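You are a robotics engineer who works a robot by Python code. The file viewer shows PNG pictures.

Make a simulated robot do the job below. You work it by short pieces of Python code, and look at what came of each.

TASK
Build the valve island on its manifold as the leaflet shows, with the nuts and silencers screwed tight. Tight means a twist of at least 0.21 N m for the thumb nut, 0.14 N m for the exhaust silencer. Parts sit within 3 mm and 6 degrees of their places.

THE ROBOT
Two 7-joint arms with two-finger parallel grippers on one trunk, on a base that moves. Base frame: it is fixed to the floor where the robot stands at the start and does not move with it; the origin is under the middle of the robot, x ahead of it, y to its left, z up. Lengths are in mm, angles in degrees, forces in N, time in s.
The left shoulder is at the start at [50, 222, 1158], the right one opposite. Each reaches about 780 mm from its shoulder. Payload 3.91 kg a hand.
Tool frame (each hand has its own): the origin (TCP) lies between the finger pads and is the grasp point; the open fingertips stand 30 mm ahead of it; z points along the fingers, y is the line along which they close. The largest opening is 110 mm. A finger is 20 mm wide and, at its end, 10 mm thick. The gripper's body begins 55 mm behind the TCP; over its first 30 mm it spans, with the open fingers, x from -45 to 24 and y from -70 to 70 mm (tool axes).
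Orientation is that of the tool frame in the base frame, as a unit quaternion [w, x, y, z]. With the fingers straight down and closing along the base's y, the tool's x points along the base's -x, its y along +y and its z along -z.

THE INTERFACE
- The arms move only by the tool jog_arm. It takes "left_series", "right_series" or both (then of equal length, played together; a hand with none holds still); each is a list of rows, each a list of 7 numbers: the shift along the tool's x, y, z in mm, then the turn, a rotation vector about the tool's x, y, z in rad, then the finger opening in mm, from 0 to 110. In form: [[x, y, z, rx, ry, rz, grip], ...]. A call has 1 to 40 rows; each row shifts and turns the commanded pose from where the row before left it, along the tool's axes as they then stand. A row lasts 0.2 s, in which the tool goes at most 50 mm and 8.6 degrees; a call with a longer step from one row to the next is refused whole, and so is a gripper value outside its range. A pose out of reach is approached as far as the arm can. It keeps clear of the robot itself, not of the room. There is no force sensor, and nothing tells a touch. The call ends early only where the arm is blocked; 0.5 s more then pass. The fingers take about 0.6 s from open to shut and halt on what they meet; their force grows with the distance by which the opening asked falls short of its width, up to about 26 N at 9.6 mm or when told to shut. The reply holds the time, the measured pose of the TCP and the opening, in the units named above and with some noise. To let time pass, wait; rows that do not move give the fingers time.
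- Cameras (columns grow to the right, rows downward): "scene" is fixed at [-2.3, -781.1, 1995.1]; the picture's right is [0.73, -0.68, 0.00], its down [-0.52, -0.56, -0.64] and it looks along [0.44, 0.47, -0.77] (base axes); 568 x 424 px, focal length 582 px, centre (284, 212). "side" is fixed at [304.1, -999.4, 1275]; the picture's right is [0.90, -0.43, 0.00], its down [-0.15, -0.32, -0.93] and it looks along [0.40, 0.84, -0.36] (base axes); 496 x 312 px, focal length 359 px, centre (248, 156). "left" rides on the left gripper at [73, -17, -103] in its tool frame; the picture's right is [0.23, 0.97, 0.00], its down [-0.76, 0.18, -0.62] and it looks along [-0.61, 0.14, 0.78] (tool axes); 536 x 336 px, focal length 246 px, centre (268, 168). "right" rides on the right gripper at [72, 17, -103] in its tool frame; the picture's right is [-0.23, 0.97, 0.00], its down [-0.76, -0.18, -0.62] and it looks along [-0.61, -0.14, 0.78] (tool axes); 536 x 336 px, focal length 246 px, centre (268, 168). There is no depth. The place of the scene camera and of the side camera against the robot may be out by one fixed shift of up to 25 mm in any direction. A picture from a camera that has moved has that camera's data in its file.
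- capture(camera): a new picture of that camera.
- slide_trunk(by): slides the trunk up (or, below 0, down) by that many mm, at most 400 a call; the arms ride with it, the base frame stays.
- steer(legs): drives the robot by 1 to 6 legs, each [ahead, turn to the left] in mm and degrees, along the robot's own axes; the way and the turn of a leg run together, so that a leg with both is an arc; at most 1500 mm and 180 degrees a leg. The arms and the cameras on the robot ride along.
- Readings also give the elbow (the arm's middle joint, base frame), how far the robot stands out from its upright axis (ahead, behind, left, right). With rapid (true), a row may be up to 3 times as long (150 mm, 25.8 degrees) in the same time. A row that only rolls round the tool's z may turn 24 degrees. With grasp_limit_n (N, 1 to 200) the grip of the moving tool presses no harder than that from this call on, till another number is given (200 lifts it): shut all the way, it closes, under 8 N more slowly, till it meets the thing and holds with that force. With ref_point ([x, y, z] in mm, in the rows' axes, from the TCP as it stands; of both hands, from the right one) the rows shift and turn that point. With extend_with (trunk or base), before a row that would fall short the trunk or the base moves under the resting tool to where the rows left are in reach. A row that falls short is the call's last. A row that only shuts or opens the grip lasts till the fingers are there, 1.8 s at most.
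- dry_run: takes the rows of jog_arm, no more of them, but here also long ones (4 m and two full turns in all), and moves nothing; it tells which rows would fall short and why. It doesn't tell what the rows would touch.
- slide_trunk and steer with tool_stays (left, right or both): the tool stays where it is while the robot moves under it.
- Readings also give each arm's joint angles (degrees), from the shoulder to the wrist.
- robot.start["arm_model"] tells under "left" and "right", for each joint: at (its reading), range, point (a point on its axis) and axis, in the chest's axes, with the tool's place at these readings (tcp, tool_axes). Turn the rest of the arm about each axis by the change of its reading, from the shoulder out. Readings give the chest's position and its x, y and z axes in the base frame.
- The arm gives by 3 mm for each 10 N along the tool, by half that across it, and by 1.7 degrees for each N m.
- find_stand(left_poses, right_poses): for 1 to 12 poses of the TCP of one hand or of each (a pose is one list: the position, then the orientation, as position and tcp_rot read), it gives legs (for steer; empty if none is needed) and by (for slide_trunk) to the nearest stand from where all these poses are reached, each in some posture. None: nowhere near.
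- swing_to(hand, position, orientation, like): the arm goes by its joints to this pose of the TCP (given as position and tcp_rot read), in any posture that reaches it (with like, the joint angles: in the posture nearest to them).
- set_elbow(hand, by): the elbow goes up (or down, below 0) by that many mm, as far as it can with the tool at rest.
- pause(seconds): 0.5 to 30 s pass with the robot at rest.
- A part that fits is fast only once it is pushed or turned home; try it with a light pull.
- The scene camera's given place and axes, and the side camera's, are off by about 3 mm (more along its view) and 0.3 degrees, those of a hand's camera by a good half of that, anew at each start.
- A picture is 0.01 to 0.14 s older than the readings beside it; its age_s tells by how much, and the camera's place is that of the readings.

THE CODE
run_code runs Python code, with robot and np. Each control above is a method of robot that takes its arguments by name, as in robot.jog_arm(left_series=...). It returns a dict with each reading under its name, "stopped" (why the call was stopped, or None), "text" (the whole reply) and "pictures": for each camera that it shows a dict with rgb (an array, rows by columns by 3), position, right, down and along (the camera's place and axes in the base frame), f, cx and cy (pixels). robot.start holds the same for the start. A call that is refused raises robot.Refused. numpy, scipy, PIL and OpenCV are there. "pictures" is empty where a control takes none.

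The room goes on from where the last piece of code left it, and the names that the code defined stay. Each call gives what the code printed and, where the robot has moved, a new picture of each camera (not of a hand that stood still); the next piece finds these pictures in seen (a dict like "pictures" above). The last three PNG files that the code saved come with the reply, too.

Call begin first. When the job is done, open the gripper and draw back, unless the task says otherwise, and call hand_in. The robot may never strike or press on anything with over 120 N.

Request:
begin()

```text
The code runs in /workdir/runs/start0.
t: 0.0
left_position: [458.3, 82.3, 1235.7]
left_tcp_rot: [0.0, -0.001, 1.0, -0.001]
left_grip_width: 109.8
left_joint angles: [127.1, 17.4, -96.6, 68.1, -58.3, 107.2, -126.4]
left_elbow: [282.1, 294.1, 1330.5]
right_position: [337.7, -221.0, 1115.5]
right_tcp_rot: [0.0, 0.0, 1.0, 0.0]
right_grip_width: 109.9
right_joint angles: [-19.4, 135.0, 36.7, 121.2, -48.9, 76.5, -131.5]
right_elbow: [138.9, -426.5, 1357.2]
trunk travel left (down, up): [-400.0, 82.0]
robot x, y, heading: [-3.3, -1.4, 0.2]
stands out: [506.0, 293.0, 359.0, 497.0]
chest position: [-0.6, 0.7, 1157.3]
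chest axes: [[1.0, 0.0, 0.0], [0.0, 1.0, 0.0], [0.0, 0.0, 1.0]]
at 0 s; pictures: scene, right, left, side
```

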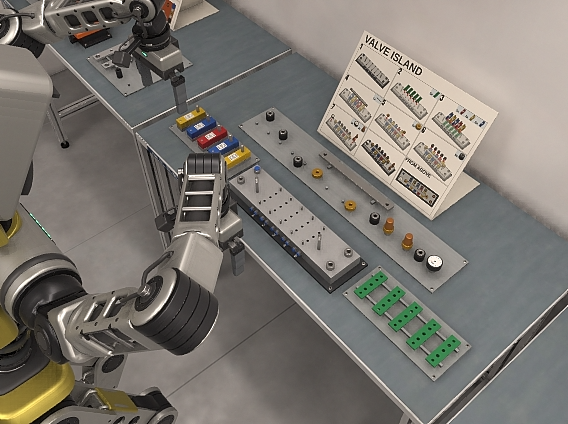

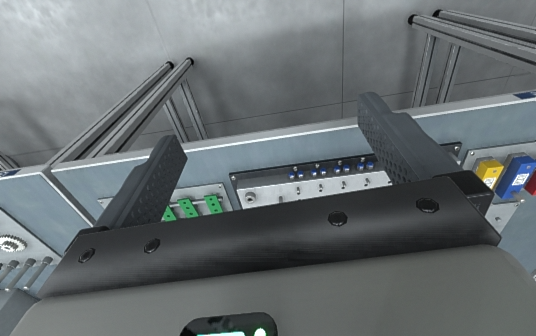

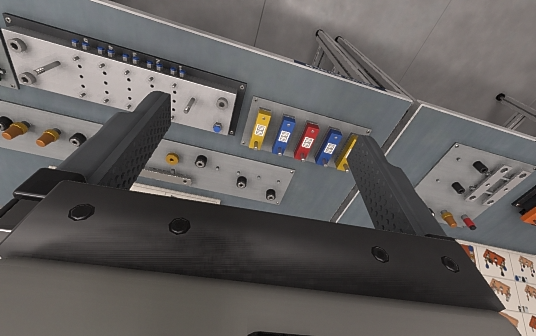

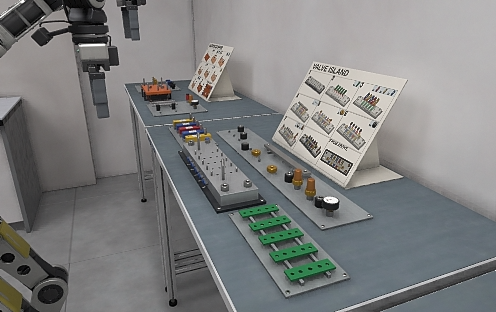

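```python
from PIL import Image
import json
print(robot.start.keys())
print(robot.start["arm_model"])
P=robot.start["pictures"]
for k,v in P.items():
    print(k,{a:b for a,b in v.items() if a!='rgb'})
def up(img,box,s,name):
    im=Image.fromarray(img).crop(box)
    im=im.resize((int(im.width*s),int(im.height*s)),Image.BICUBIC)
    im.save(name)
up(P['scene']['rgb'],(305,20,510,230),5,'a.png')
up(P['scene']['rgb'],(160,90,480,390),4,'b.png')
up(P['side']['rgb'],(160,50,420,310),4.5,'c.png')
```

```text
dict_keys(['stopped', 'text', 't', 'left_position', 'left_tcp_rot', 'left_grip_width', 'left_joint angles', 'left_elbow', 'right_position', 'right_tcp_rot', 'right_grip_width', 'right_joint angles', 'right_elbow', 'trunk travel left (down, up)', 'robot x, y, heading', 'stands out', 'chest position', 'chest axes', 'pictures', 'arm_model'])
{'left': {'at': [127.1, 17.4, -96.58, 68.08, -58.34, 107.17, -126.43], 'range': [[-66.0, 170.0], [-23.0, 147.0], [-147.0, 147.0], [2.0, 144.0], [-164.0, 164.0], [-115.0, 115.0], [-172.0, 172.0]], 'point': [[50.0, 157.8, 0.0], [50.0, 222.2, 0.0], [118.0, 248.9, 51.4], [282.6, 292.3, 173.1], [346.8, 234.1, 210.4], [458.1, 83.8, 268.4], [458.1, 83.7, 213.4]], 'axis': [[0.0, -1.0, 0.0], [-0.6032, 0.0, 0.7976], [-0.7611, -0.299, -0.5756], [0.5719, 0.1094, -0.813], [-0.5681, 0.7678, -0.2963], [0.8039, 0.5948, 0.0], [-0.0006, 0.0009, 1.0]], 'slides': [False, False, False, False, False, False, False], 'tcp': [458.2, 83.6, 78.4], 'tool_axes': [[-1.0, -0.0012, -0.0006], [-0.0012, 1.0, -0.0009], [0.0006, -0.0009, -1.0]]}, 'right': {'at': [-19.41, 135.03, 36.75, 121.21, -48.88, 76.53, -131.53], 'range': [[-66.0, 170.0], [-23.0, 147.0], [-147.0, 147.0], [2.0, 144.0], [-164.0, 164.0], [-115.0, 115.0], [-172.0, 172.0]], 'point': [[50.0, -157.8, 0.0],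 [50.0, -222.2, 0.0], [71.0, -285.3, 59.6], [137.9, -424.1, 201.2], [210.6, -364.7, 192.6], [336.9, -222.1, 147.1], [336.9, -222.0, 92.1]], 'axis': [[0.0, -1.0, 0.0], [-0.9432, 0.0, 0.3323], [0.2351, -0.7067, 0.6673], [-0.3761, 0.5669, 0.7329], [0.6447, 0.7283, -0.2325], [-0.7487, 0.6629, 0.0002], [0.0001, 0.0005, -1.0]], 'slides': [False, False, False, False, False, False, False], 'tcp': [336.9, -222.0, -42.9], 'tool_axes': [[-1.0, -0.0002, -0.0001], [-0.0002, 1.0, 0.0005], [0.0001, 0.0005, -1.0]]}}
scene {'position': array([  -2.3, -781.1, 1995.1]), 'right': array([ 0.7311, -0.6823,  0.    ]), 'down': array([-0.5224, -0.5597, -0.6433]), 'along': array([ 0.4389,  0.4703, -0.7656]), 'f': 582.5, 'cx': 284.0, 'cy': 212.0, 'age_s': 0.089}
right {'position': array([ 263.7, -206.2, 1217.2]), 'right': array([2.252e-01, 9.743e-01, 4.000e-04]), 'down': array([ 0.7612, -0.1761,  0.6241]), 'along': array([ 0.6081, -0.1403, -0.7814]), 'f': 245.6, 'cx': 268.0, 'cy': 168.0, 'age_s': 0.015}
left {'position': array([ 385. ,   65.2, 1339.6]), 'right': array([-2.277e-01,  9.738e-01,  1.000e-04]), 'down': array([0.7615, 0.1779, 0.6232]), 'along': array([ 0.6068,  0.1419, -0.782 ]), 'f': 245.6, 'cx': 268.0, 'cy': 168.0, 'age_s': 0.016}
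side {'position': array([ 304.1, -999.4, 1275. ]), 'right': array([ 0.902 , -0.4317,  0.    ]), 'down': array([-0.1545, -0.3229, -0.9337]), 'along': array([ 0.4031,  0.8423, -0.3579]), 'f': 358.6, 'cx': 248.0, 'cy': 156.0, 'age_s': 0.048}
at 0 s; pictures: a.png, b.png, c.png
```

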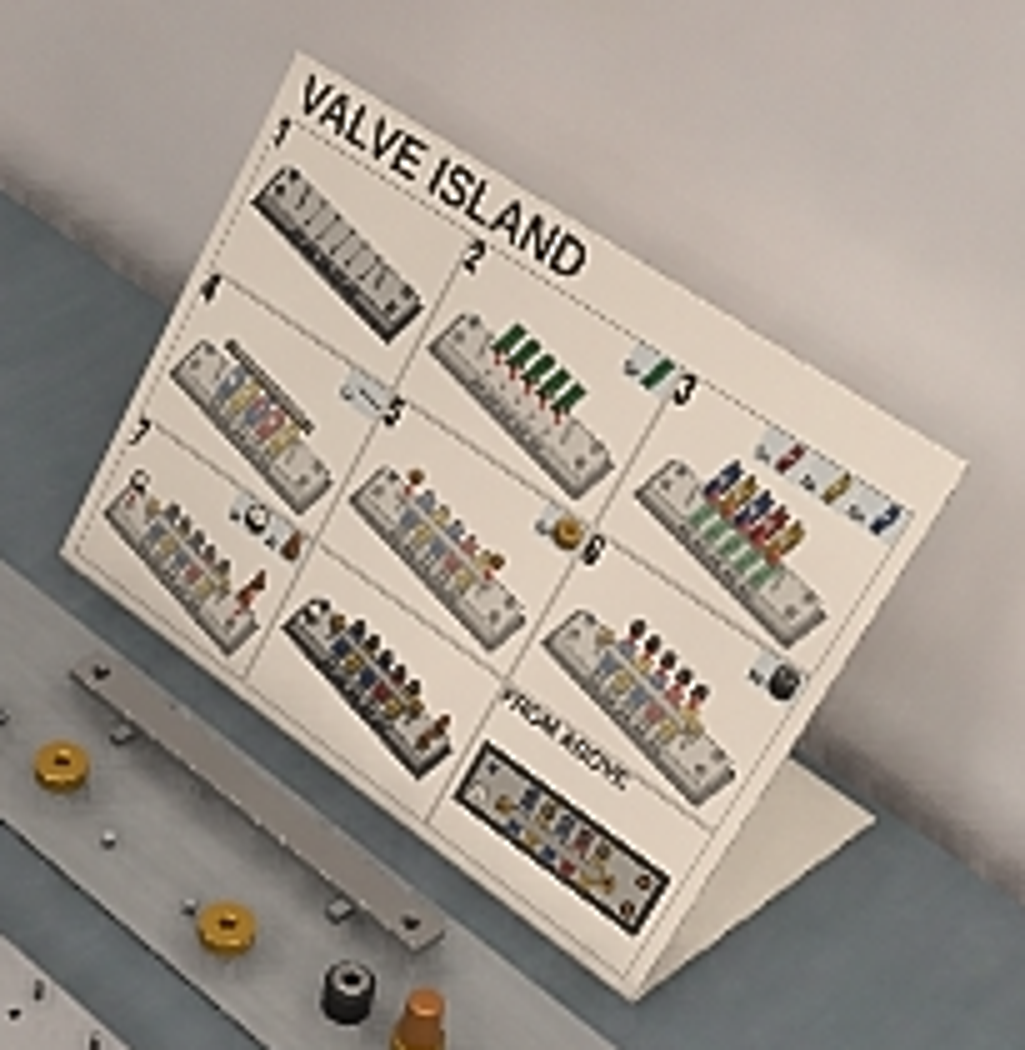

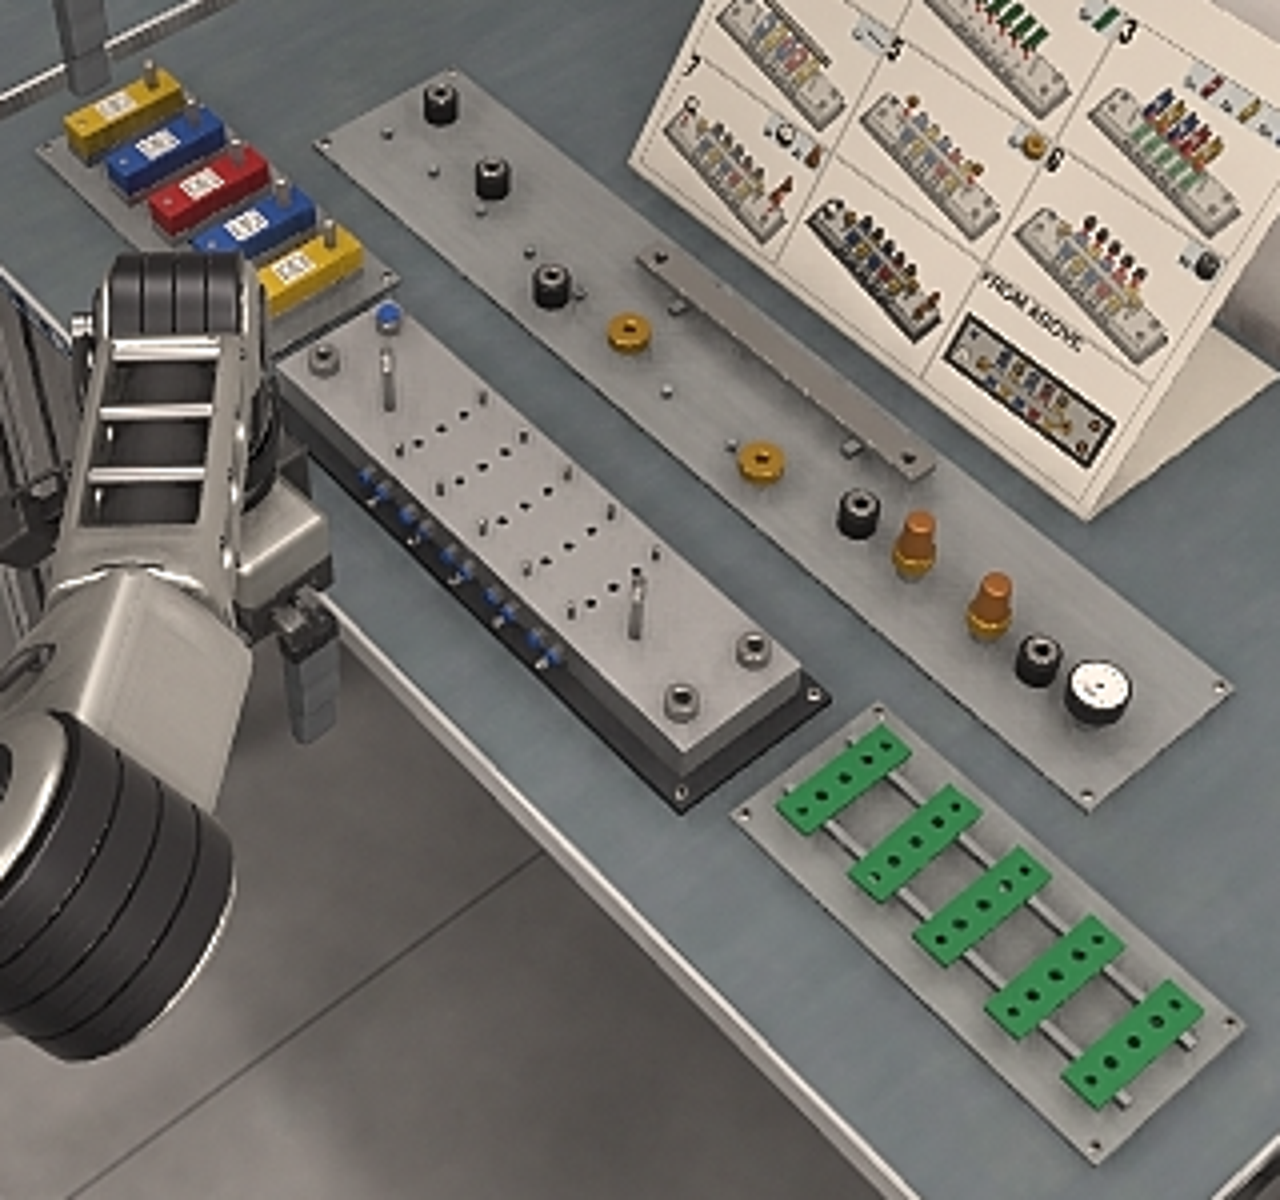

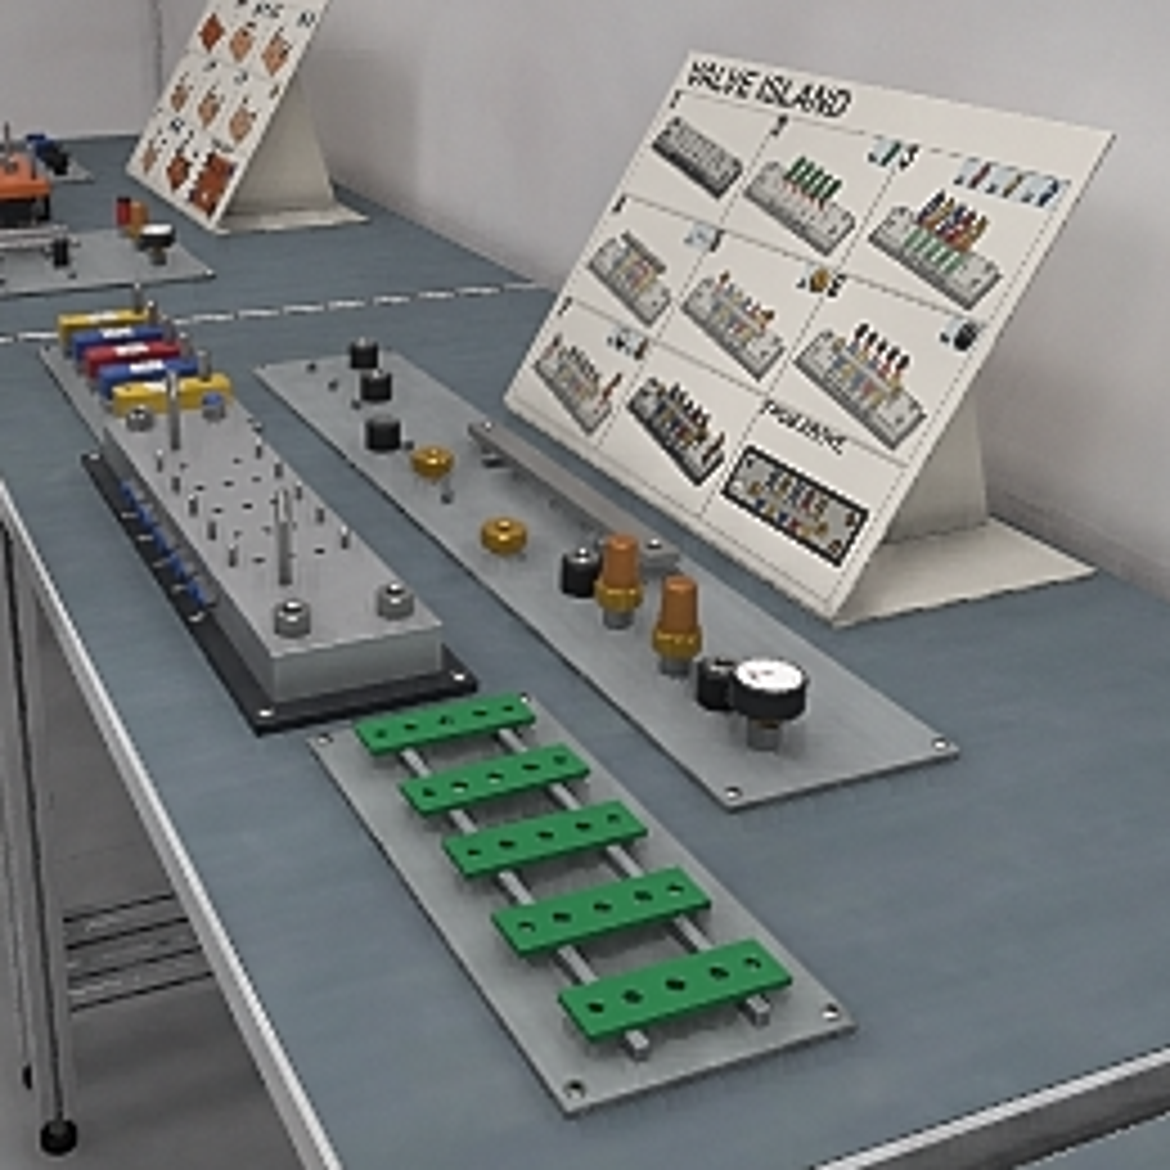

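```python
from scipy.spatial.transform import Rotation as Rot
import cv2, time
def ray(c,u,v):
    d=np.array(c['along'])+np.array(c['right'])*(u-c['cx'])/c['f']+np.array(c['down'])*(v-c['cy'])/c['f']
    return np.array(c['position'],float),d/np.linalg.norm(d)
def proj(c,p):
    d=np.array(p,float)-np.array(c['position'])
    z=d@c['along']
    return np.stack([c['cx']+c['f']*(d@c['right'])/z,c['cy']+c['f']*(d@c['down'])/z],-1)
def tri(obs):
    A=np.zeros((3,3));b=np.zeros(3)
    for c,u,v in obs:
        o,d=ray(c,u,v);M=np.eye(3)-np.outer(d,d);A+=M;b+=M@o
    p=np.linalg.solve(A,b)
    return p,[np.round(proj(c,p)-[u,v],1) for c,u,v in obs]
def onz(c,u,v,z):
    o,d=ray(c,u,v);return o+d*(z-o[2])/d[2]
S0=P['scene'];D0=P['side']
def sb(x,y):return (S0,160+x/4,90+y/4)
def sc(x,y):return (D0,160+x/4.5,50+y/4.5)
def sa(x,y):return (S0,305+x/5,20+y/5)
pairs={'gtray_nr':(sb(1096,1146),sc(575,1088)),'gtray_fr':(sb(1229,1022),sc(831,1013)),'gtray_nl':(sb(745,815),sc(323,740)),
'man_nr':(sb(681,793),sc(264,713)),'man_fr':(sb(814,694),sc(458,677)),'port_nr':(sb(681,695),sc(291,610)),'port_fr':(sb(754,643),sc(395,593)),
'gauge':(sb(1099,685),sc(770,676)),'ptray_nr':(sb(1087,796),sc(733,793)),'ptray_fr':(sb(1220,687),sc(940,744)),
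'leaf_tr':(sa(967,463),sc(1115,130)),'leaf_tl':(sa(297,52),sc(690,52)),'leaf_bl':(sa(60,553),sc(505,405)),'leaf_br':(sa(632,998),sc(832,622)),
'stud_r':(sb(639,578),sc(284,495)),'stud_l':(sb(387,350),sc(172,373)),'nut_r':(sb(762,458),sc(504,527)),'nut_l':(sb(629,328),sc(432,455)),
'valveY':(sb(150,63),sc(139,287))}
for k,v in pairs.items():
    p,e=tri(v);print(k,np.round(p,1),e)
up(P['left']['rgb'],(0,0,400,230),3,'a.png')
```

```text
gtray_nr [ 560.2 -619.2  873.9] [array([-1.7,  1.5]), array([ 2.5, -1.6])]
gtray_fr [ 670.5 -623.   869.1] [array([-1.6,  1. ]), array([ 2.1, -1. ])]
gtray_nl [ 572.7 -364.6  876.5] [array([-1.4,  1.4]), array([ 1.7, -1.1])]
man_nr [ 555.3 -331.2  878.9] [array([-1.5,  1.5]), array([ 1.8, -1.2])]
man_fr [ 662.5 -335.2  876.1] [array([-1.5,  1.2]), array([ 1.7, -1. ])]
port_nr [ 582.9 -301.2  916.9] [array([-1.5,  1.4]), array([ 1.7, -1.1])]
port_fr [ 640.6 -303.7  915.6] [array([-1.4,  1.2]), array([ 1.6, -0.9])]
gauge [ 768.2 -453.8  908.2] [array([-1.2,  0.7]), array([ 1.3, -0.6])]
ptray_nr [ 726.4 -485.8  872.6] [array([-1.4,  0.8]), array([ 1.5, -0.8])]
ptray_fr [ 845.6 -491.8  871.1] [array([-1.2,  0.6]), array([ 1.3, -0.5])]
leaf_tr [1039.1 -369.4 1137.6] [array([-0.3,  0.1]), array([ 0.3, -0.1])]
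leaf_tl [1062.3   55.4 1136.7] [array([-0.7,  0.4]), array([ 0.6, -0.3])]
leaf_bl [916.1  69.2 867.9] [array([-1.1,  0.8]), array([ 0.9, -0.5])]
leaf_br [ 891.4 -357.7  868.8] [array([-1.3,  0.7]), array([ 1.3, -0.6])]
stud_r [ 601.3 -247.5  957.7] [array([-1.4,  1.2]), array([ 1.5, -0.9])]
stud_l [612.8 -20.6 960.7] [array([-1.1,  1. ]), array([ 1.1, -0.6])]
nut_r [ 765.3 -198.   890.3] [array([-1.2,  0.9]), array([ 1.1, -0.6])]
nut_l [784.6 -61.3 889.6] [array([-1.2,  0.9]), array([ 1.1, -0.6])]
valveY [694.  325.1 930. ] [array([-0.7,  0.6]), array([ 0.6, -0.3])]
at 0 s; pictures: a.png
```

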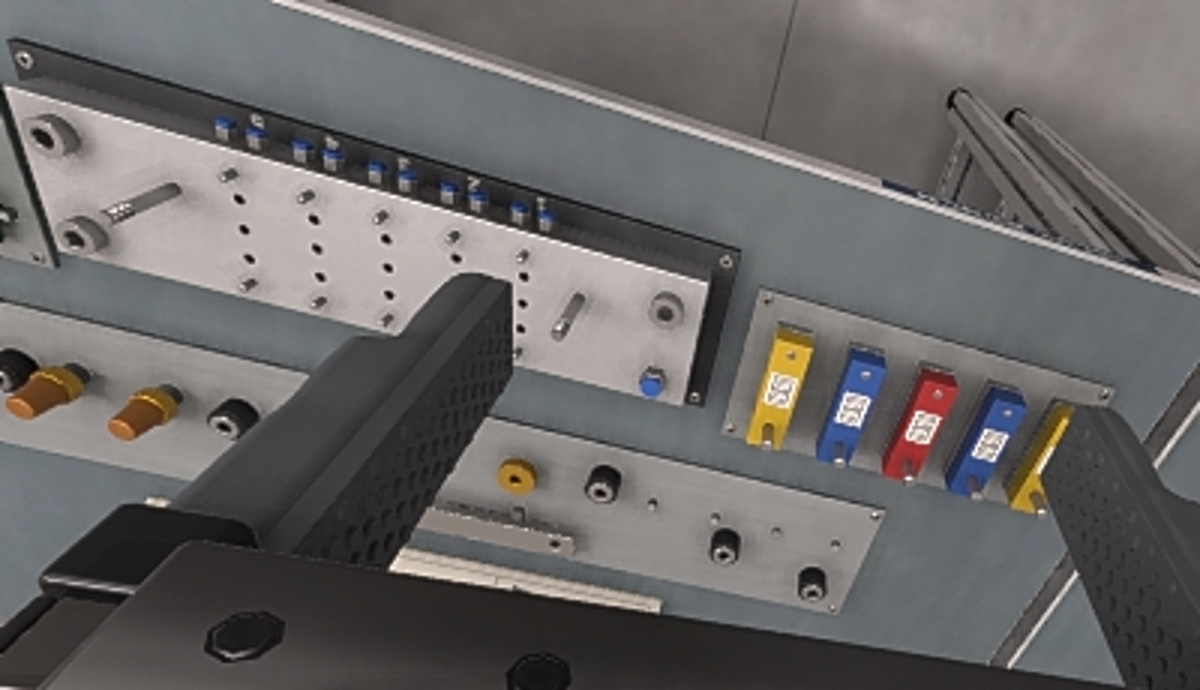

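```python
def q2R(q): return Rot.from_quat([q[1],q[2],q[3],q[0]]).as_matrix()
def R2q(R):
    q=Rot.from_matrix(R).as_quat();return [float(q[3]),float(q[0]),float(q[1]),float(q[2])]
def Rz(a): return Rot.from_euler('z',a,degrees=True).as_matrix()
def Ry(a): return Rot.from_euler('y',a,degrees=True).as_matrix()
def Rx(a): return Rot.from_euler('x',a,degrees=True).as_matrix()
RD=np.diag([-1.,1,-1])
def Rdown(yaw): return Rz(yaw)@RD
last=robot.start
print(robot.start['text'])
print(repr(robot.start['left_position']),repr(robot.start['left_tcp_rot']))
def pl(p,R): return [float(x) for x in p]+R2q(R)
print(robot.find_stand(left_poses=[pl([640,300,920],RD),pl([800,80,900],RD),pl([610,-250,930],RD)],right_poses=[pl([620,-600,900],RD),pl([780,-450,900],RD),pl([610,-20,930],RD)]))
r=robot.capture(camera='right');print(r.keys());print(r['text'])
```

```text
t: 0.0
left_position: [458.3, 82.3, 1235.7]
left_tcp_rot: [0.0, -0.001, 1.0, -0.001]
left_grip_width: 109.8
left_joint angles: [127.1, 17.4, -96.6, 68.1, -58.3, 107.2, -126.4]
left_elbow: [282.1, 294.1, 1330.5]
right_position: [337.7, -221.0, 1115.5]
right_tcp_rot: [0.0, 0.0, 1.0, 0.0]
right_grip_width: 109.9
right_joint angles: [-19.4, 135.0, 36.7, 121.2, -48.9, 76.5, -131.5]
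right_elbow: [138.9, -426.5, 1357.2]
trunk travel left (down, up): [-400.0, 82.0]
robot x, y, heading: [-3.3, -1.4, 0.2]
stands out: [506.0, 293.0, 359.0, 497.0]
chest position: [-0.6, 0.7, 1157.3]
chest axes: [[1.0, 0.0, 0.0], [0.0, 1.0, 0.0], [0.0, 0.0, 1.0]]
[458.3, 82.3, 1235.7] [0.0, -0.001, 1.0, -0.001]
{'stopped': None, 'text': 'legs: [[0.0, -26.6], [335.4, 0.0], [0.0, 26.6]]\nby: 0.0', 'legs': [[0.0, -26.6], [335.4, 0.0], [0.0, 26.6]], 'by': 0.0, 'pictures': {}}
dict_keys(['stopped', 'text', 'taken', 'pictures'])
taken
at 0 s; pictures: scene, side
```

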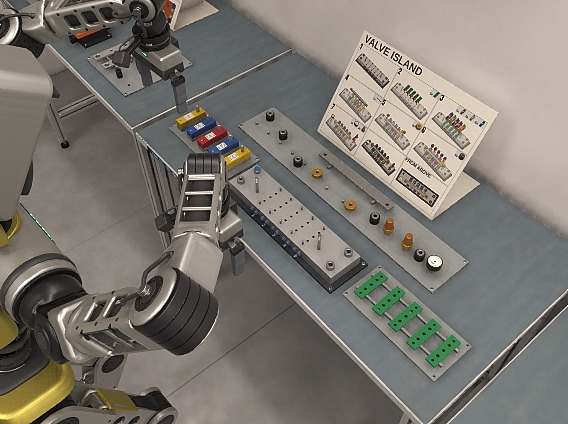

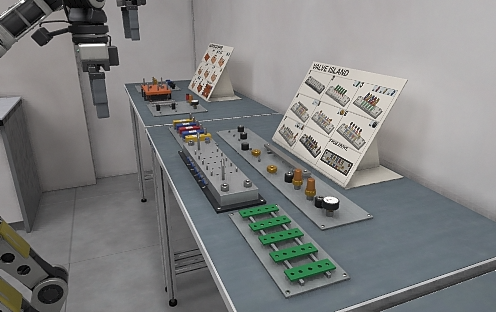

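```python
AM=robot.start['arm_model']
def fk(hand,q):
    m=AM[hand];R=np.eye(3);t=np.zeros(3);pts=[];axs=[]
    for i in range(7):
        a=np.array(m['axis'][i]);a=a/np.linalg.norm(a);p=np.array(m['point'][i])
        pts.append(R@p+t);axs.append(R@a)
        Ri=Rot.from_rotvec(a*np.radians(q[i]-m['at'][i])).as_matrix()
        t=R@(p-Ri@p)+t;R=R@Ri
    return R@np.array(m['tcp'])+t,R@np.array(m['tool_axes']).T,np.array(pts),np.array(axs)
def ik(hand,p,R,q0,it=100,pull=0.0):
    q=np.array(q0,float);rg=np.array(AM[hand]['range'])
    for k in range(it):
        pp,RR,pts,axs=fk(hand,q)
        e=np.r_[(p-pp)/200,Rot.from_matrix(R@RR.T).as_rotvec()]
        if np.linalg.norm(e)<1e-3:return q,True
        J=np.vstack([np.cross(axs,pp-pts).T/200,axs.T])
        dq=J.T@np.linalg.solve(J@J.T+0.01*np.eye(6),e)
        dq=np.degrees(dq);dq*=min(1,20/np.abs(dq).max())
        q=np.clip(q+dq,rg[:,0]+2,rg[:,1]-2)
    return q,False
def ony(c,u,v,y):
    o,d=ray(c,u,v);return o+d*(y-o[1])/d[1]
print(ony(D0,68,290,-60),ony(D0,68,290,0))
for (u,v) in [(137,130),(410,422)]: print(onz(S0,u,v,868))
print(onz(D0,173,305,0),onz(D0,143,202,0))
up(P['side']['rgb'],(0,100,260,312),4,'a.png')
up(P['scene']['rgb'],(0,120,300,424),3,'b.png')
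```

```text
[196.58428332 -60.         567.39548455] [189.71719475   0.         522.20039095]
[545.25163478 423.1973756  868.        ]
[ 459.50316207 -644.45846186  868.        ]
[560.95108035 365.45752077   0.        ] [ 622.19033041 1475.70172912    0.        ]
at 0 s; pictures: a.png, b.png
```

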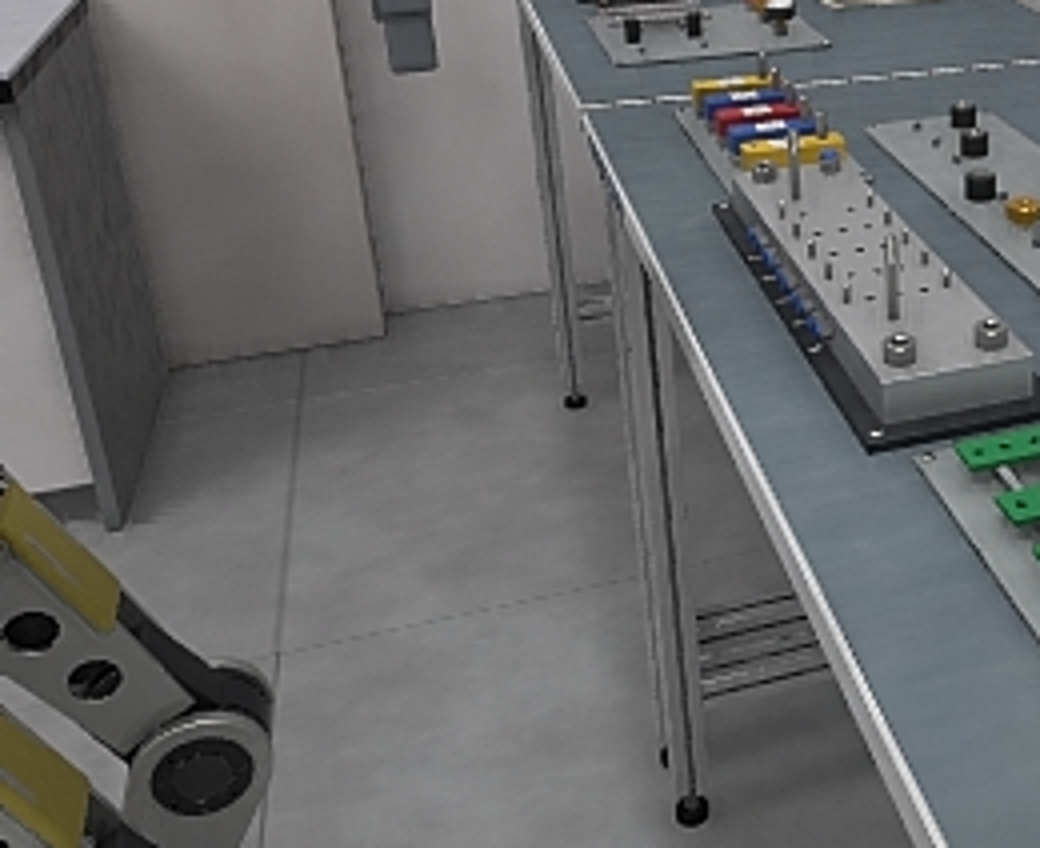

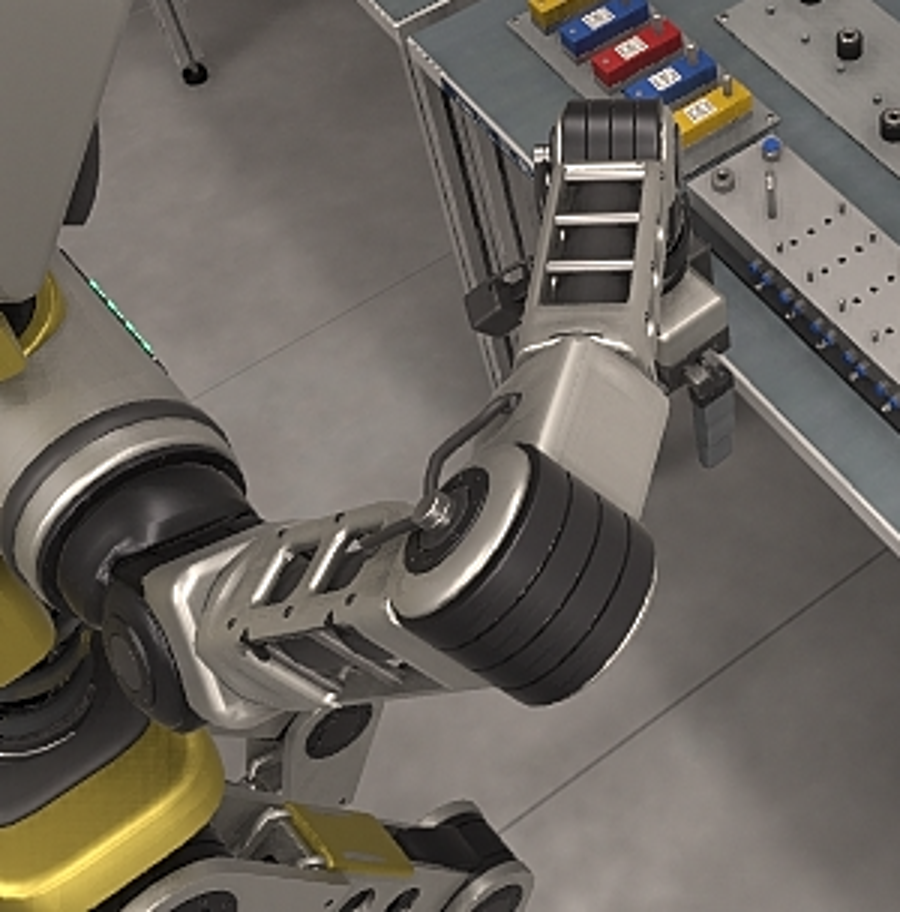

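```python
def show(r):
    print({k:r[k] for k in r if k not in('text','pictures','arm_model')})
r=robot.steer(legs=[[0,-30],[300,0],[0,27]])
show(r);last=r
```

```text
{'stopped': None, 't': 5.0, 'left_position': [723.2, -86.9, 1236.0], 'left_tcp_rot': [0.0, 0.021, 1.0, 0.0], 'left_grip_width': 109.8, 'left_joint angles': [127.1, 17.4, -96.5, 68.1, -58.4, 107.2, -126.3], 'left_elbow': [558.6, 129.7, 1330.2], 'right_position': [589.5, -386.8, 1114.9], 'right_tcp_rot': [-0.001, 0.021, 1.0, 0.0], 'right_grip_width': 109.9, 'right_joint angles': [-19.4, 135.0, 36.7, 121.3, -48.9, 76.6, -131.5], 'right_elbow': [384.5, -579.3, 1360.1], 'trunk travel left (down, up)': [-400.0, 82.0], 'robot x, y, heading': [265.5, -152.3, -2.4], 'stands out': [505.0, 293.0, 358.0, 497.0], 'chest position': [263.2, -151.1, 1158.2], 'chest axes': [[0.9991, -0.0422, 0.0001], [0.0422, 0.9991, 0.0004], [-0.0001, -0.0004, 1.0]]}
at 5 s; pictures: scene, right, left, side
```

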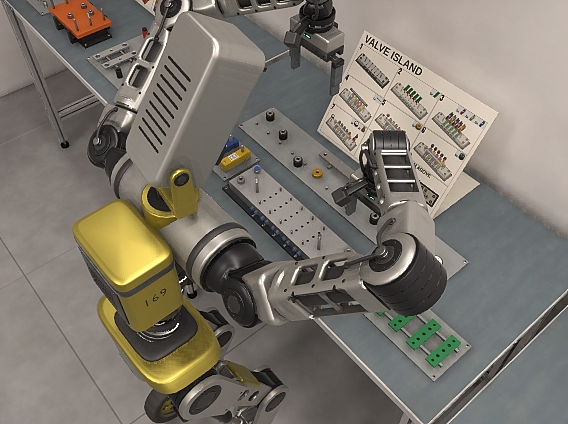

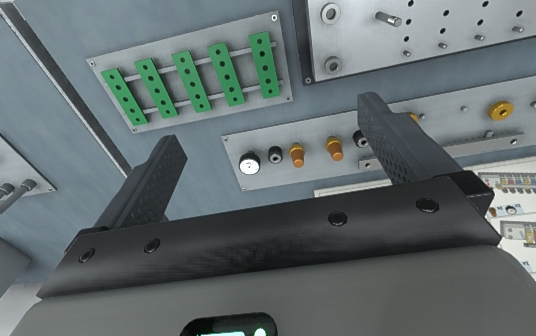

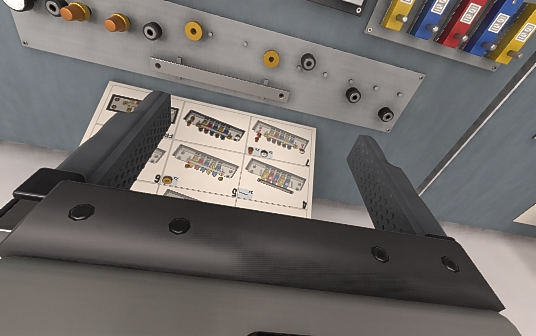

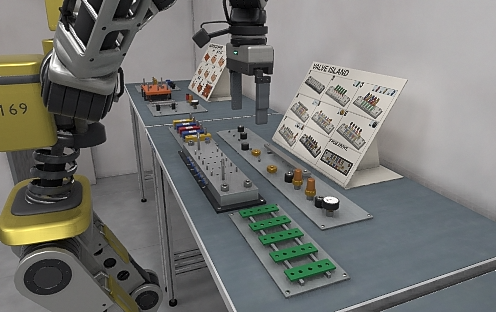

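```python
def meas(r,h): return np.array(r[h+'_position'],float),q2R(r[h+'_tcp_rot'])
rs=[robot.pause(seconds=0.5) for i in range(8)]
for h in('left','right'):
    a=np.array([r[h+'_position'] for r in rs]);print(a.mean(0),a.std(0));a=np.array([r[h+'_tcp_rot'] for r in rs]);print(a.mean(0),a.std(0))
    a=np.array([r[h+'_joint angles'] for r in rs]);print(a.std(0))
last=rs[-1]
def avgpose(rs,h):
    return np.mean([r[h+'_position'] for r in rs],0),Rot.from_matrix([q2R(r[h+'_tcp_rot']) for r in rs]).mean().as_matrix()
cmd={h:list(avgpose(rs,h)) for h in('left','right')}
G={'left':110.,'right':110.}
def rows_to(p0,R0,p1,R1,g,step=30,astep=7):
    rv=Rot.from_matrix(R0.T@R1).as_rotvec()
    n=int(max(1,np.ceil(np.linalg.norm(p1-p0)/step),np.ceil(np.degrees(np.linalg.norm(rv))/astep)))
    rows=[];R=R0.copy();dR=Rot.from_rotvec(rv/n).as_matrix()
    for i in range(n):
        d=R.T@((p1-p0)/n)
        rows.append([float(x) for x in d]+[float(x) for x in rv/n]+[float(g)])
        R=R@dR
    return rows
def jog(h,rows,**kw):
    global last
    for i in range(0,len(rows),40):
        r=robot.jog_arm(**{h+'_series':rows[i:i+40]},**kw);last=r
        if r['stopped']: print('STOPPED',r['stopped']);break
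    return r
def go(h,p=None,R=None,g=None,step=30,astep=7,quiet=False,**kw):
    p0,R0=cmd[h]
    p=p0.copy() if p is None else np.array(p,float)
    R=R0.copy() if R is None else R
    if g is not None:G[h]=g
    r=jog(h,rows_to(p0,R0,p,R,G[h],step,astep),**kw)
    pm,Rm=meas(r,h)
    cmd[h]=[p,R]
    if r['stopped']: cmd[h]=[pm,Rm]
    if not quiet or r['stopped']:
        print(h,'at',pm,'err',np.round(pm-p,1),'rot err',np.round(np.degrees(Rot.from_matrix(Rm@R.T).as_rotvec()),2),'grip',r[h+'_grip_width'],'q',r[h+'_joint angles'])
    return r
def dry(h,p,R):
    p0,R0=cmd[h]
    r=robot.dry_run(**{h+'_series':rows_to(p0,R0,np.array(p,float),R,G[h],45,8)});print(r['text'])
R1=Rz(-2.9)@Ry(-35)@RD
print(R1)
dry('left',[800,-60,1090],R1)
```

```text
[ 724.      -85.7125 1236.3   ] [0.         0.03307189 0.        ]
[ 0.0e+00  2.0e-02  1.0e+00 -2.5e-04] [0.         0.         0.         0.00043301]
[1.42108547e-14 3.55271368e-15 0.00000000e+00 1.42108547e-14
 7.10542736e-15 1.42108547e-14 1.42108547e-14]
[ 590.4 -386.1 1115.1] [0.00000000e+00 5.68434189e-14 2.27373675e-13]
[-0.001  0.021  1.     0.   ] [0.00000000e+00 3.46944695e-18 0.00000000e+00 0.00000000e+00]
[0.00000000e+00 0.00000000e+00 7.10542736e-15 1.42108547e-14
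 7.10542736e-15 1.42108547e-14 0.00000000e+00]
[[-0.818103    0.05059294  0.57284189]
 [ 0.04144331  0.99871936 -0.02901892]
 [-0.57357644  0.         -0.81915204]]
every row is in reach
at 9 s; pictures: scene, side
```

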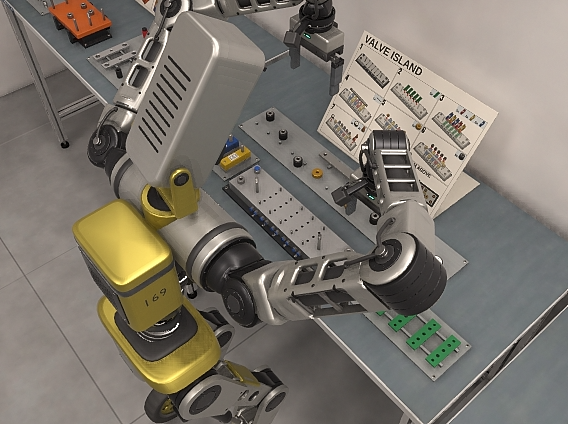

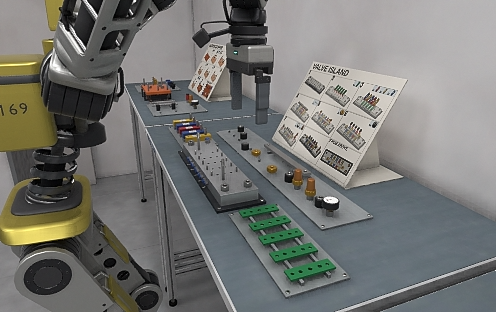

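```python
r=go('left',[840,-110,1050],R1)
def rect_leaf(c,name,s=3,box=(-10,440,-10,320)):
    tl=np.array([1062.3,55.4,1136.7]);tr=np.array([1039.1,-369.4,1137.6]);bl=np.array([916.1,69.2,867.9])
    ex=(tr-tl)/np.linalg.norm(tr-tl);ey=(bl-tl);ey-=ex*(ey@ex);ey/=np.linalg.norm(ey)
    X,Y=np.meshgrid(np.arange(box[0],box[1],1/s),np.arange(box[2],box[3],1/s))
    uv=proj(c,tl+X[...,None]*ex+Y[...,None]*ey).astype(np.float32)
    im=cv2.remap(c['rgb'],uv[...,0],uv[...,1],cv2.INTER_CUBIC)
    Image.fromarray(im).save(name)
rect_leaf(r['pictures']['left'],'a.png')
```

```text
left at [ 839.2 -112.  1053.1] err [-0.8 -2.   3.1] rot err [-0.23 -0.05 -0.18] grip 109.8 q [112.5, 19.9, -111.6, 88.7, -102.3, 63.8, -106.6]
Traceback (most recent call last):
  File "code7", line 10, in <module>
    rect_leaf(r['pictures']['left'],'a.png')
              ~~~~~~~~~~~~~^^^^^^^^
KeyError: 'left'
at 11 s; pictures: scene, left, side
```

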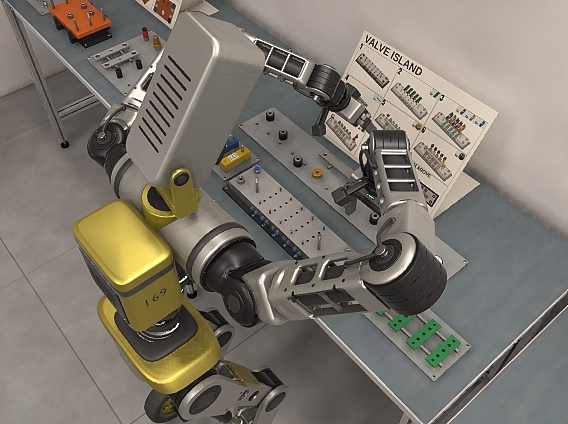

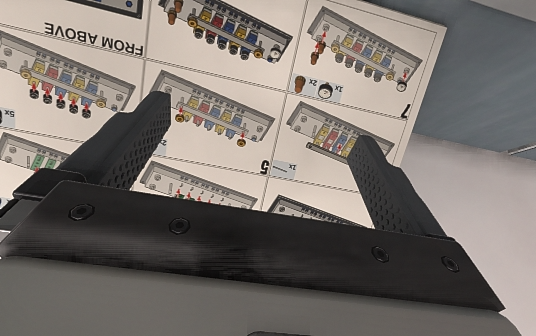

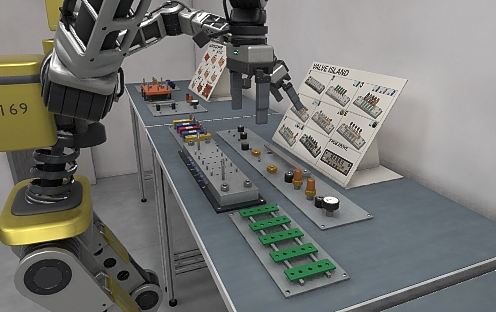

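```python
def cap(h): return robot.capture(camera=h)['pictures'][h]
r=robot.pause(seconds=0.5);show(r)
c=cap('left');print({a:b for a,b in c.items() if a!='rgb'})
rect_leaf(c,'a.png')
```

```text
{'stopped': None, 't': 11.6, 'left_position': [839.0, -111.8, 1053.5], 'left_tcp_rot': [0.3, 0.025, 0.954, -0.01], 'left_grip_width': 109.8, 'left_joint angles': [112.6, 20.0, -111.6, 88.8, -102.3, 63.8, -106.6], 'left_elbow': [589.3, 142.9, 1263.2], 'right_position': [590.4, -386.1, 1115.1], 'right_tcp_rot': [-0.001, 0.021, 1.0, 0.0], 'right_grip_width': 109.9, 'right_joint angles': [-19.3, 135.0, 36.7, 121.3, -48.9, 76.6, -131.5], 'right_elbow': [384.5, -579.3, 1360.1], 'trunk travel left (down, up)': [-400.0, 82.0], 'robot x, y, heading': [265.5, -152.3, -2.4], 'stands out': [600.0, 293.0, 375.0, 497.0], 'chest position': [263.3, -150.8, 1158.1], 'chest axes': [[0.9991, -0.0417, 0.0], [0.0417, 0.9991, 0.0], [0.0, 0.0, 1.0]]}
{'position': array([ 718.3, -123.8, 1094.3]), 'right': array([-0.1326,  0.9821, -0.1342]), 'down': array([0.2745, 0.1664, 0.9471]), 'along': array([ 0.9524,  0.0888, -0.2916]), 'f': 245.6, 'cx': 268.0, 'cy': 168.0, 'age_s': 0.041}
at 12 s; pictures: scene, side, a.png
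```

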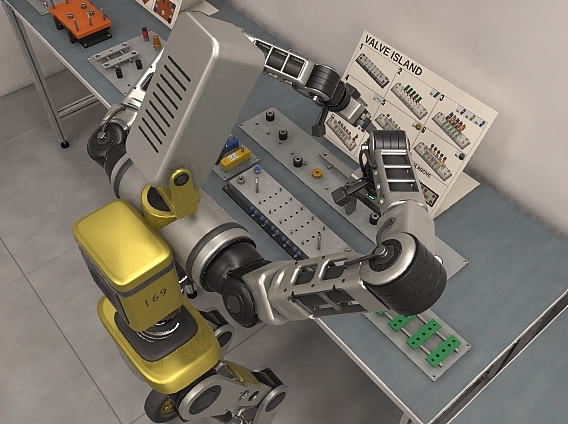

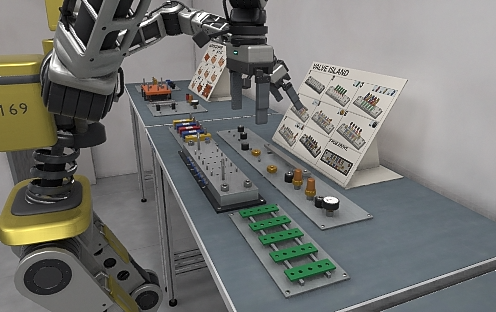

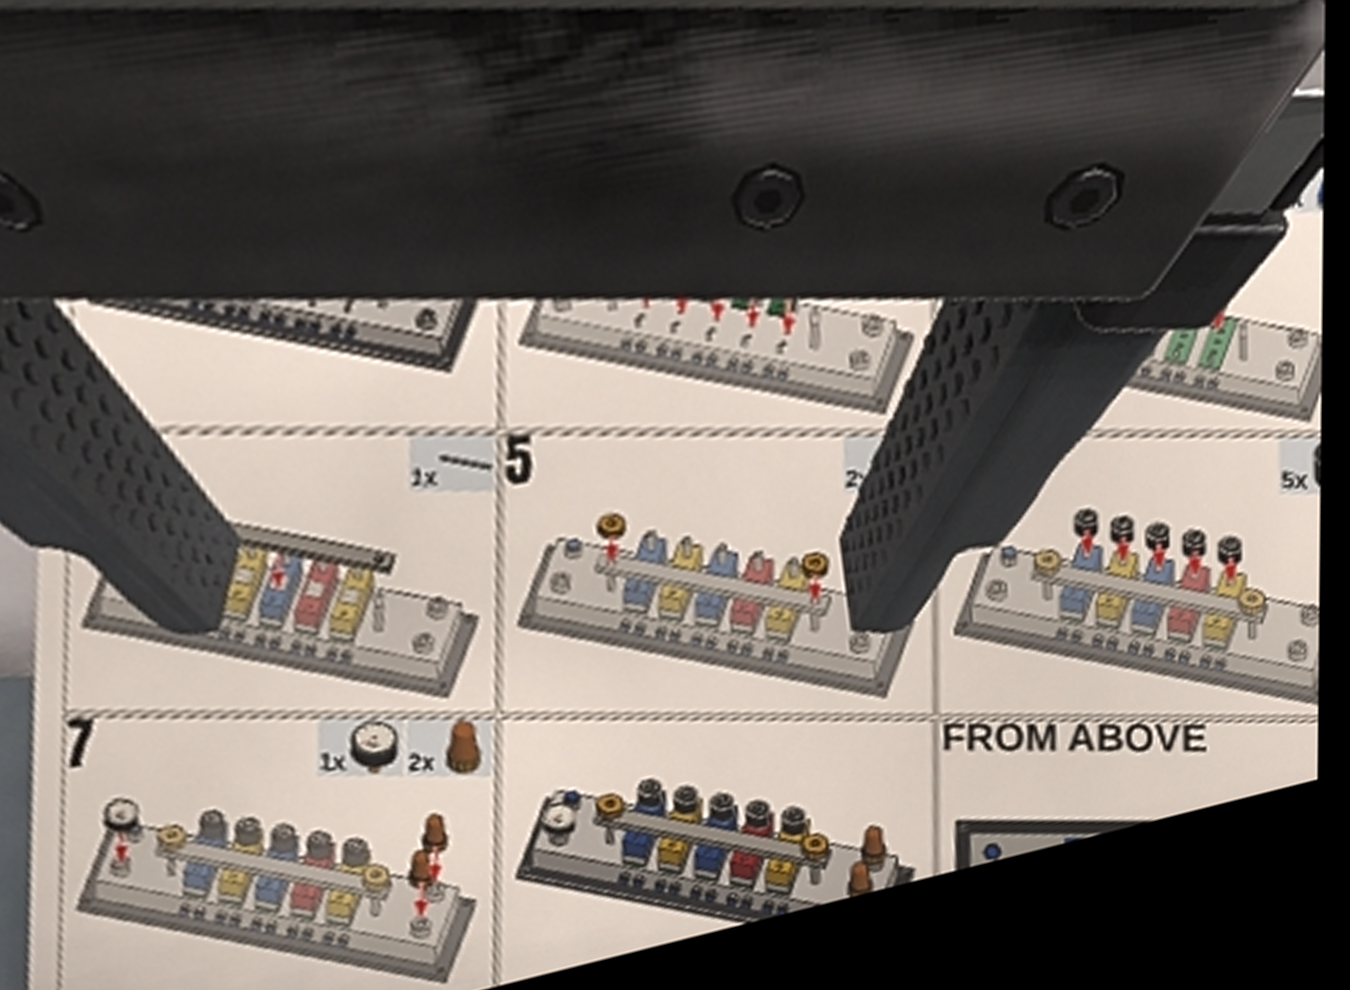

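```python
Ltl=np.array([1062.3,55.4,1136.7]);Ltr=np.array([1039.1,-369.4,1137.6]);Lbl=np.array([916.1,69.2,867.9])
Lex=(Ltr-Ltl)/np.linalg.norm(Ltr-Ltl);Ley=(Lbl-Ltl);Ley-=Lex*(Ley@Lex);Ley/=np.linalg.norm(Ley);Ln=np.cross(Ley,Lex);print(Ln)
def look_leaf(X,Y,d,R=R1):
    campos=Ltl+X*Lex+Y*Ley+d*Ln
    return campos-R@np.array([73,-17,-103.])
go('right',[600,-500,1100],Rdown(-2.9))
for X,Y in[(370,275),(370,90),(230,90)]:
    p=look_leaf(X-10,Y-20,225);print(p);dry('left',p,R1)
```

```text
[-0.87636416  0.04887687  0.47916272]
right at [ 597.6 -499.7 1098.8] err [-2.4  0.3 -1.2] rot err [ 0.11 -0.12  0.15] grip 109.9 q [-12.7, 118.0, 24.2, 115.7, -61.3, 86.4, -145.8]
[ 843.03988818 -275.91190909  978.95210567]
every row is in reach
[ 931.57201786 -280.40297415 1141.33096004]
left hand would fall short: row 5 (row 5: joint 2 at its end (1 is at the shoulder); short by 41.0 mm and 0.0 degrees; no clear posture reaches the last pose from here; it does with the base 100.0 mm ahead and 0.0 to the left; it does with the tool turned by [-18.0, -20.0, -12.0] degrees about the base axes; with extend_with the robot looks for a place from which the rows are in reach)
[ 939.20657453 -140.61160879 1141.0347919 ]
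every row is in reach
at 13 s; pictures: scene, right, side
```

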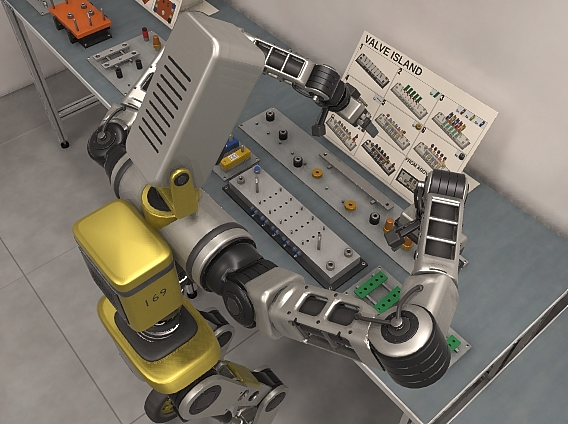

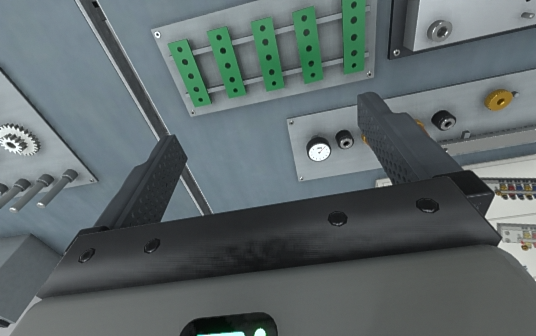

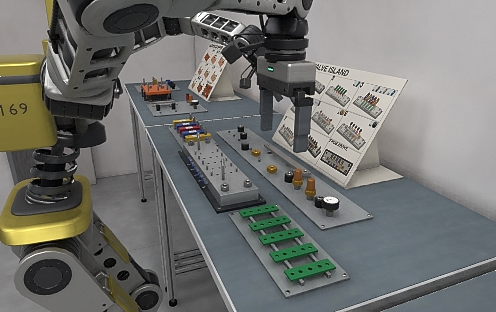

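```python
R2=Rz(-12)@Ry(-35)@RD
go('left',[850,-255,1005],R2)
c1=cap('left');rect_leaf(c1,'a.png',5,(160,440,130,330))
go('left',[915,-215,1140],R2)
c2=cap('left');rect_leaf(c2,'b.png',5,(150,440,20,200))
go('left',[935,-80,1140],R1)
c3=cap('left');rect_leaf(c3,'c.png',5,(0,300,0,200))
```

```text
left at [ 849.3 -256.3 1004.6] err [-0.7 -1.3 -0.4] rot err [-0.17  0.15  0.38] grip 109.8 q [102.2, -4.3, -109.2, 63.3, -102.0, 60.1, -113.9]
left at [ 915.1 -216.5 1140.6] err [ 0.1 -1.5  0.6] rot err [-0.25  0.16  0.24] grip 109.8 q [108.6, -7.9, -99.2, 35.7, -89.6, 69.4, -143.5]
left at [ 935.8  -82.1 1140.2] err [ 0.8 -2.1  0.2] rot err [-0.01  0.31 -0.11] grip 109.8 q [110.4, 11.9, -101.7, 52.3, -92.4, 69.6, -138.1]
at 17 s; pictures: scene, left, side, a.png, b.png, c.png
```

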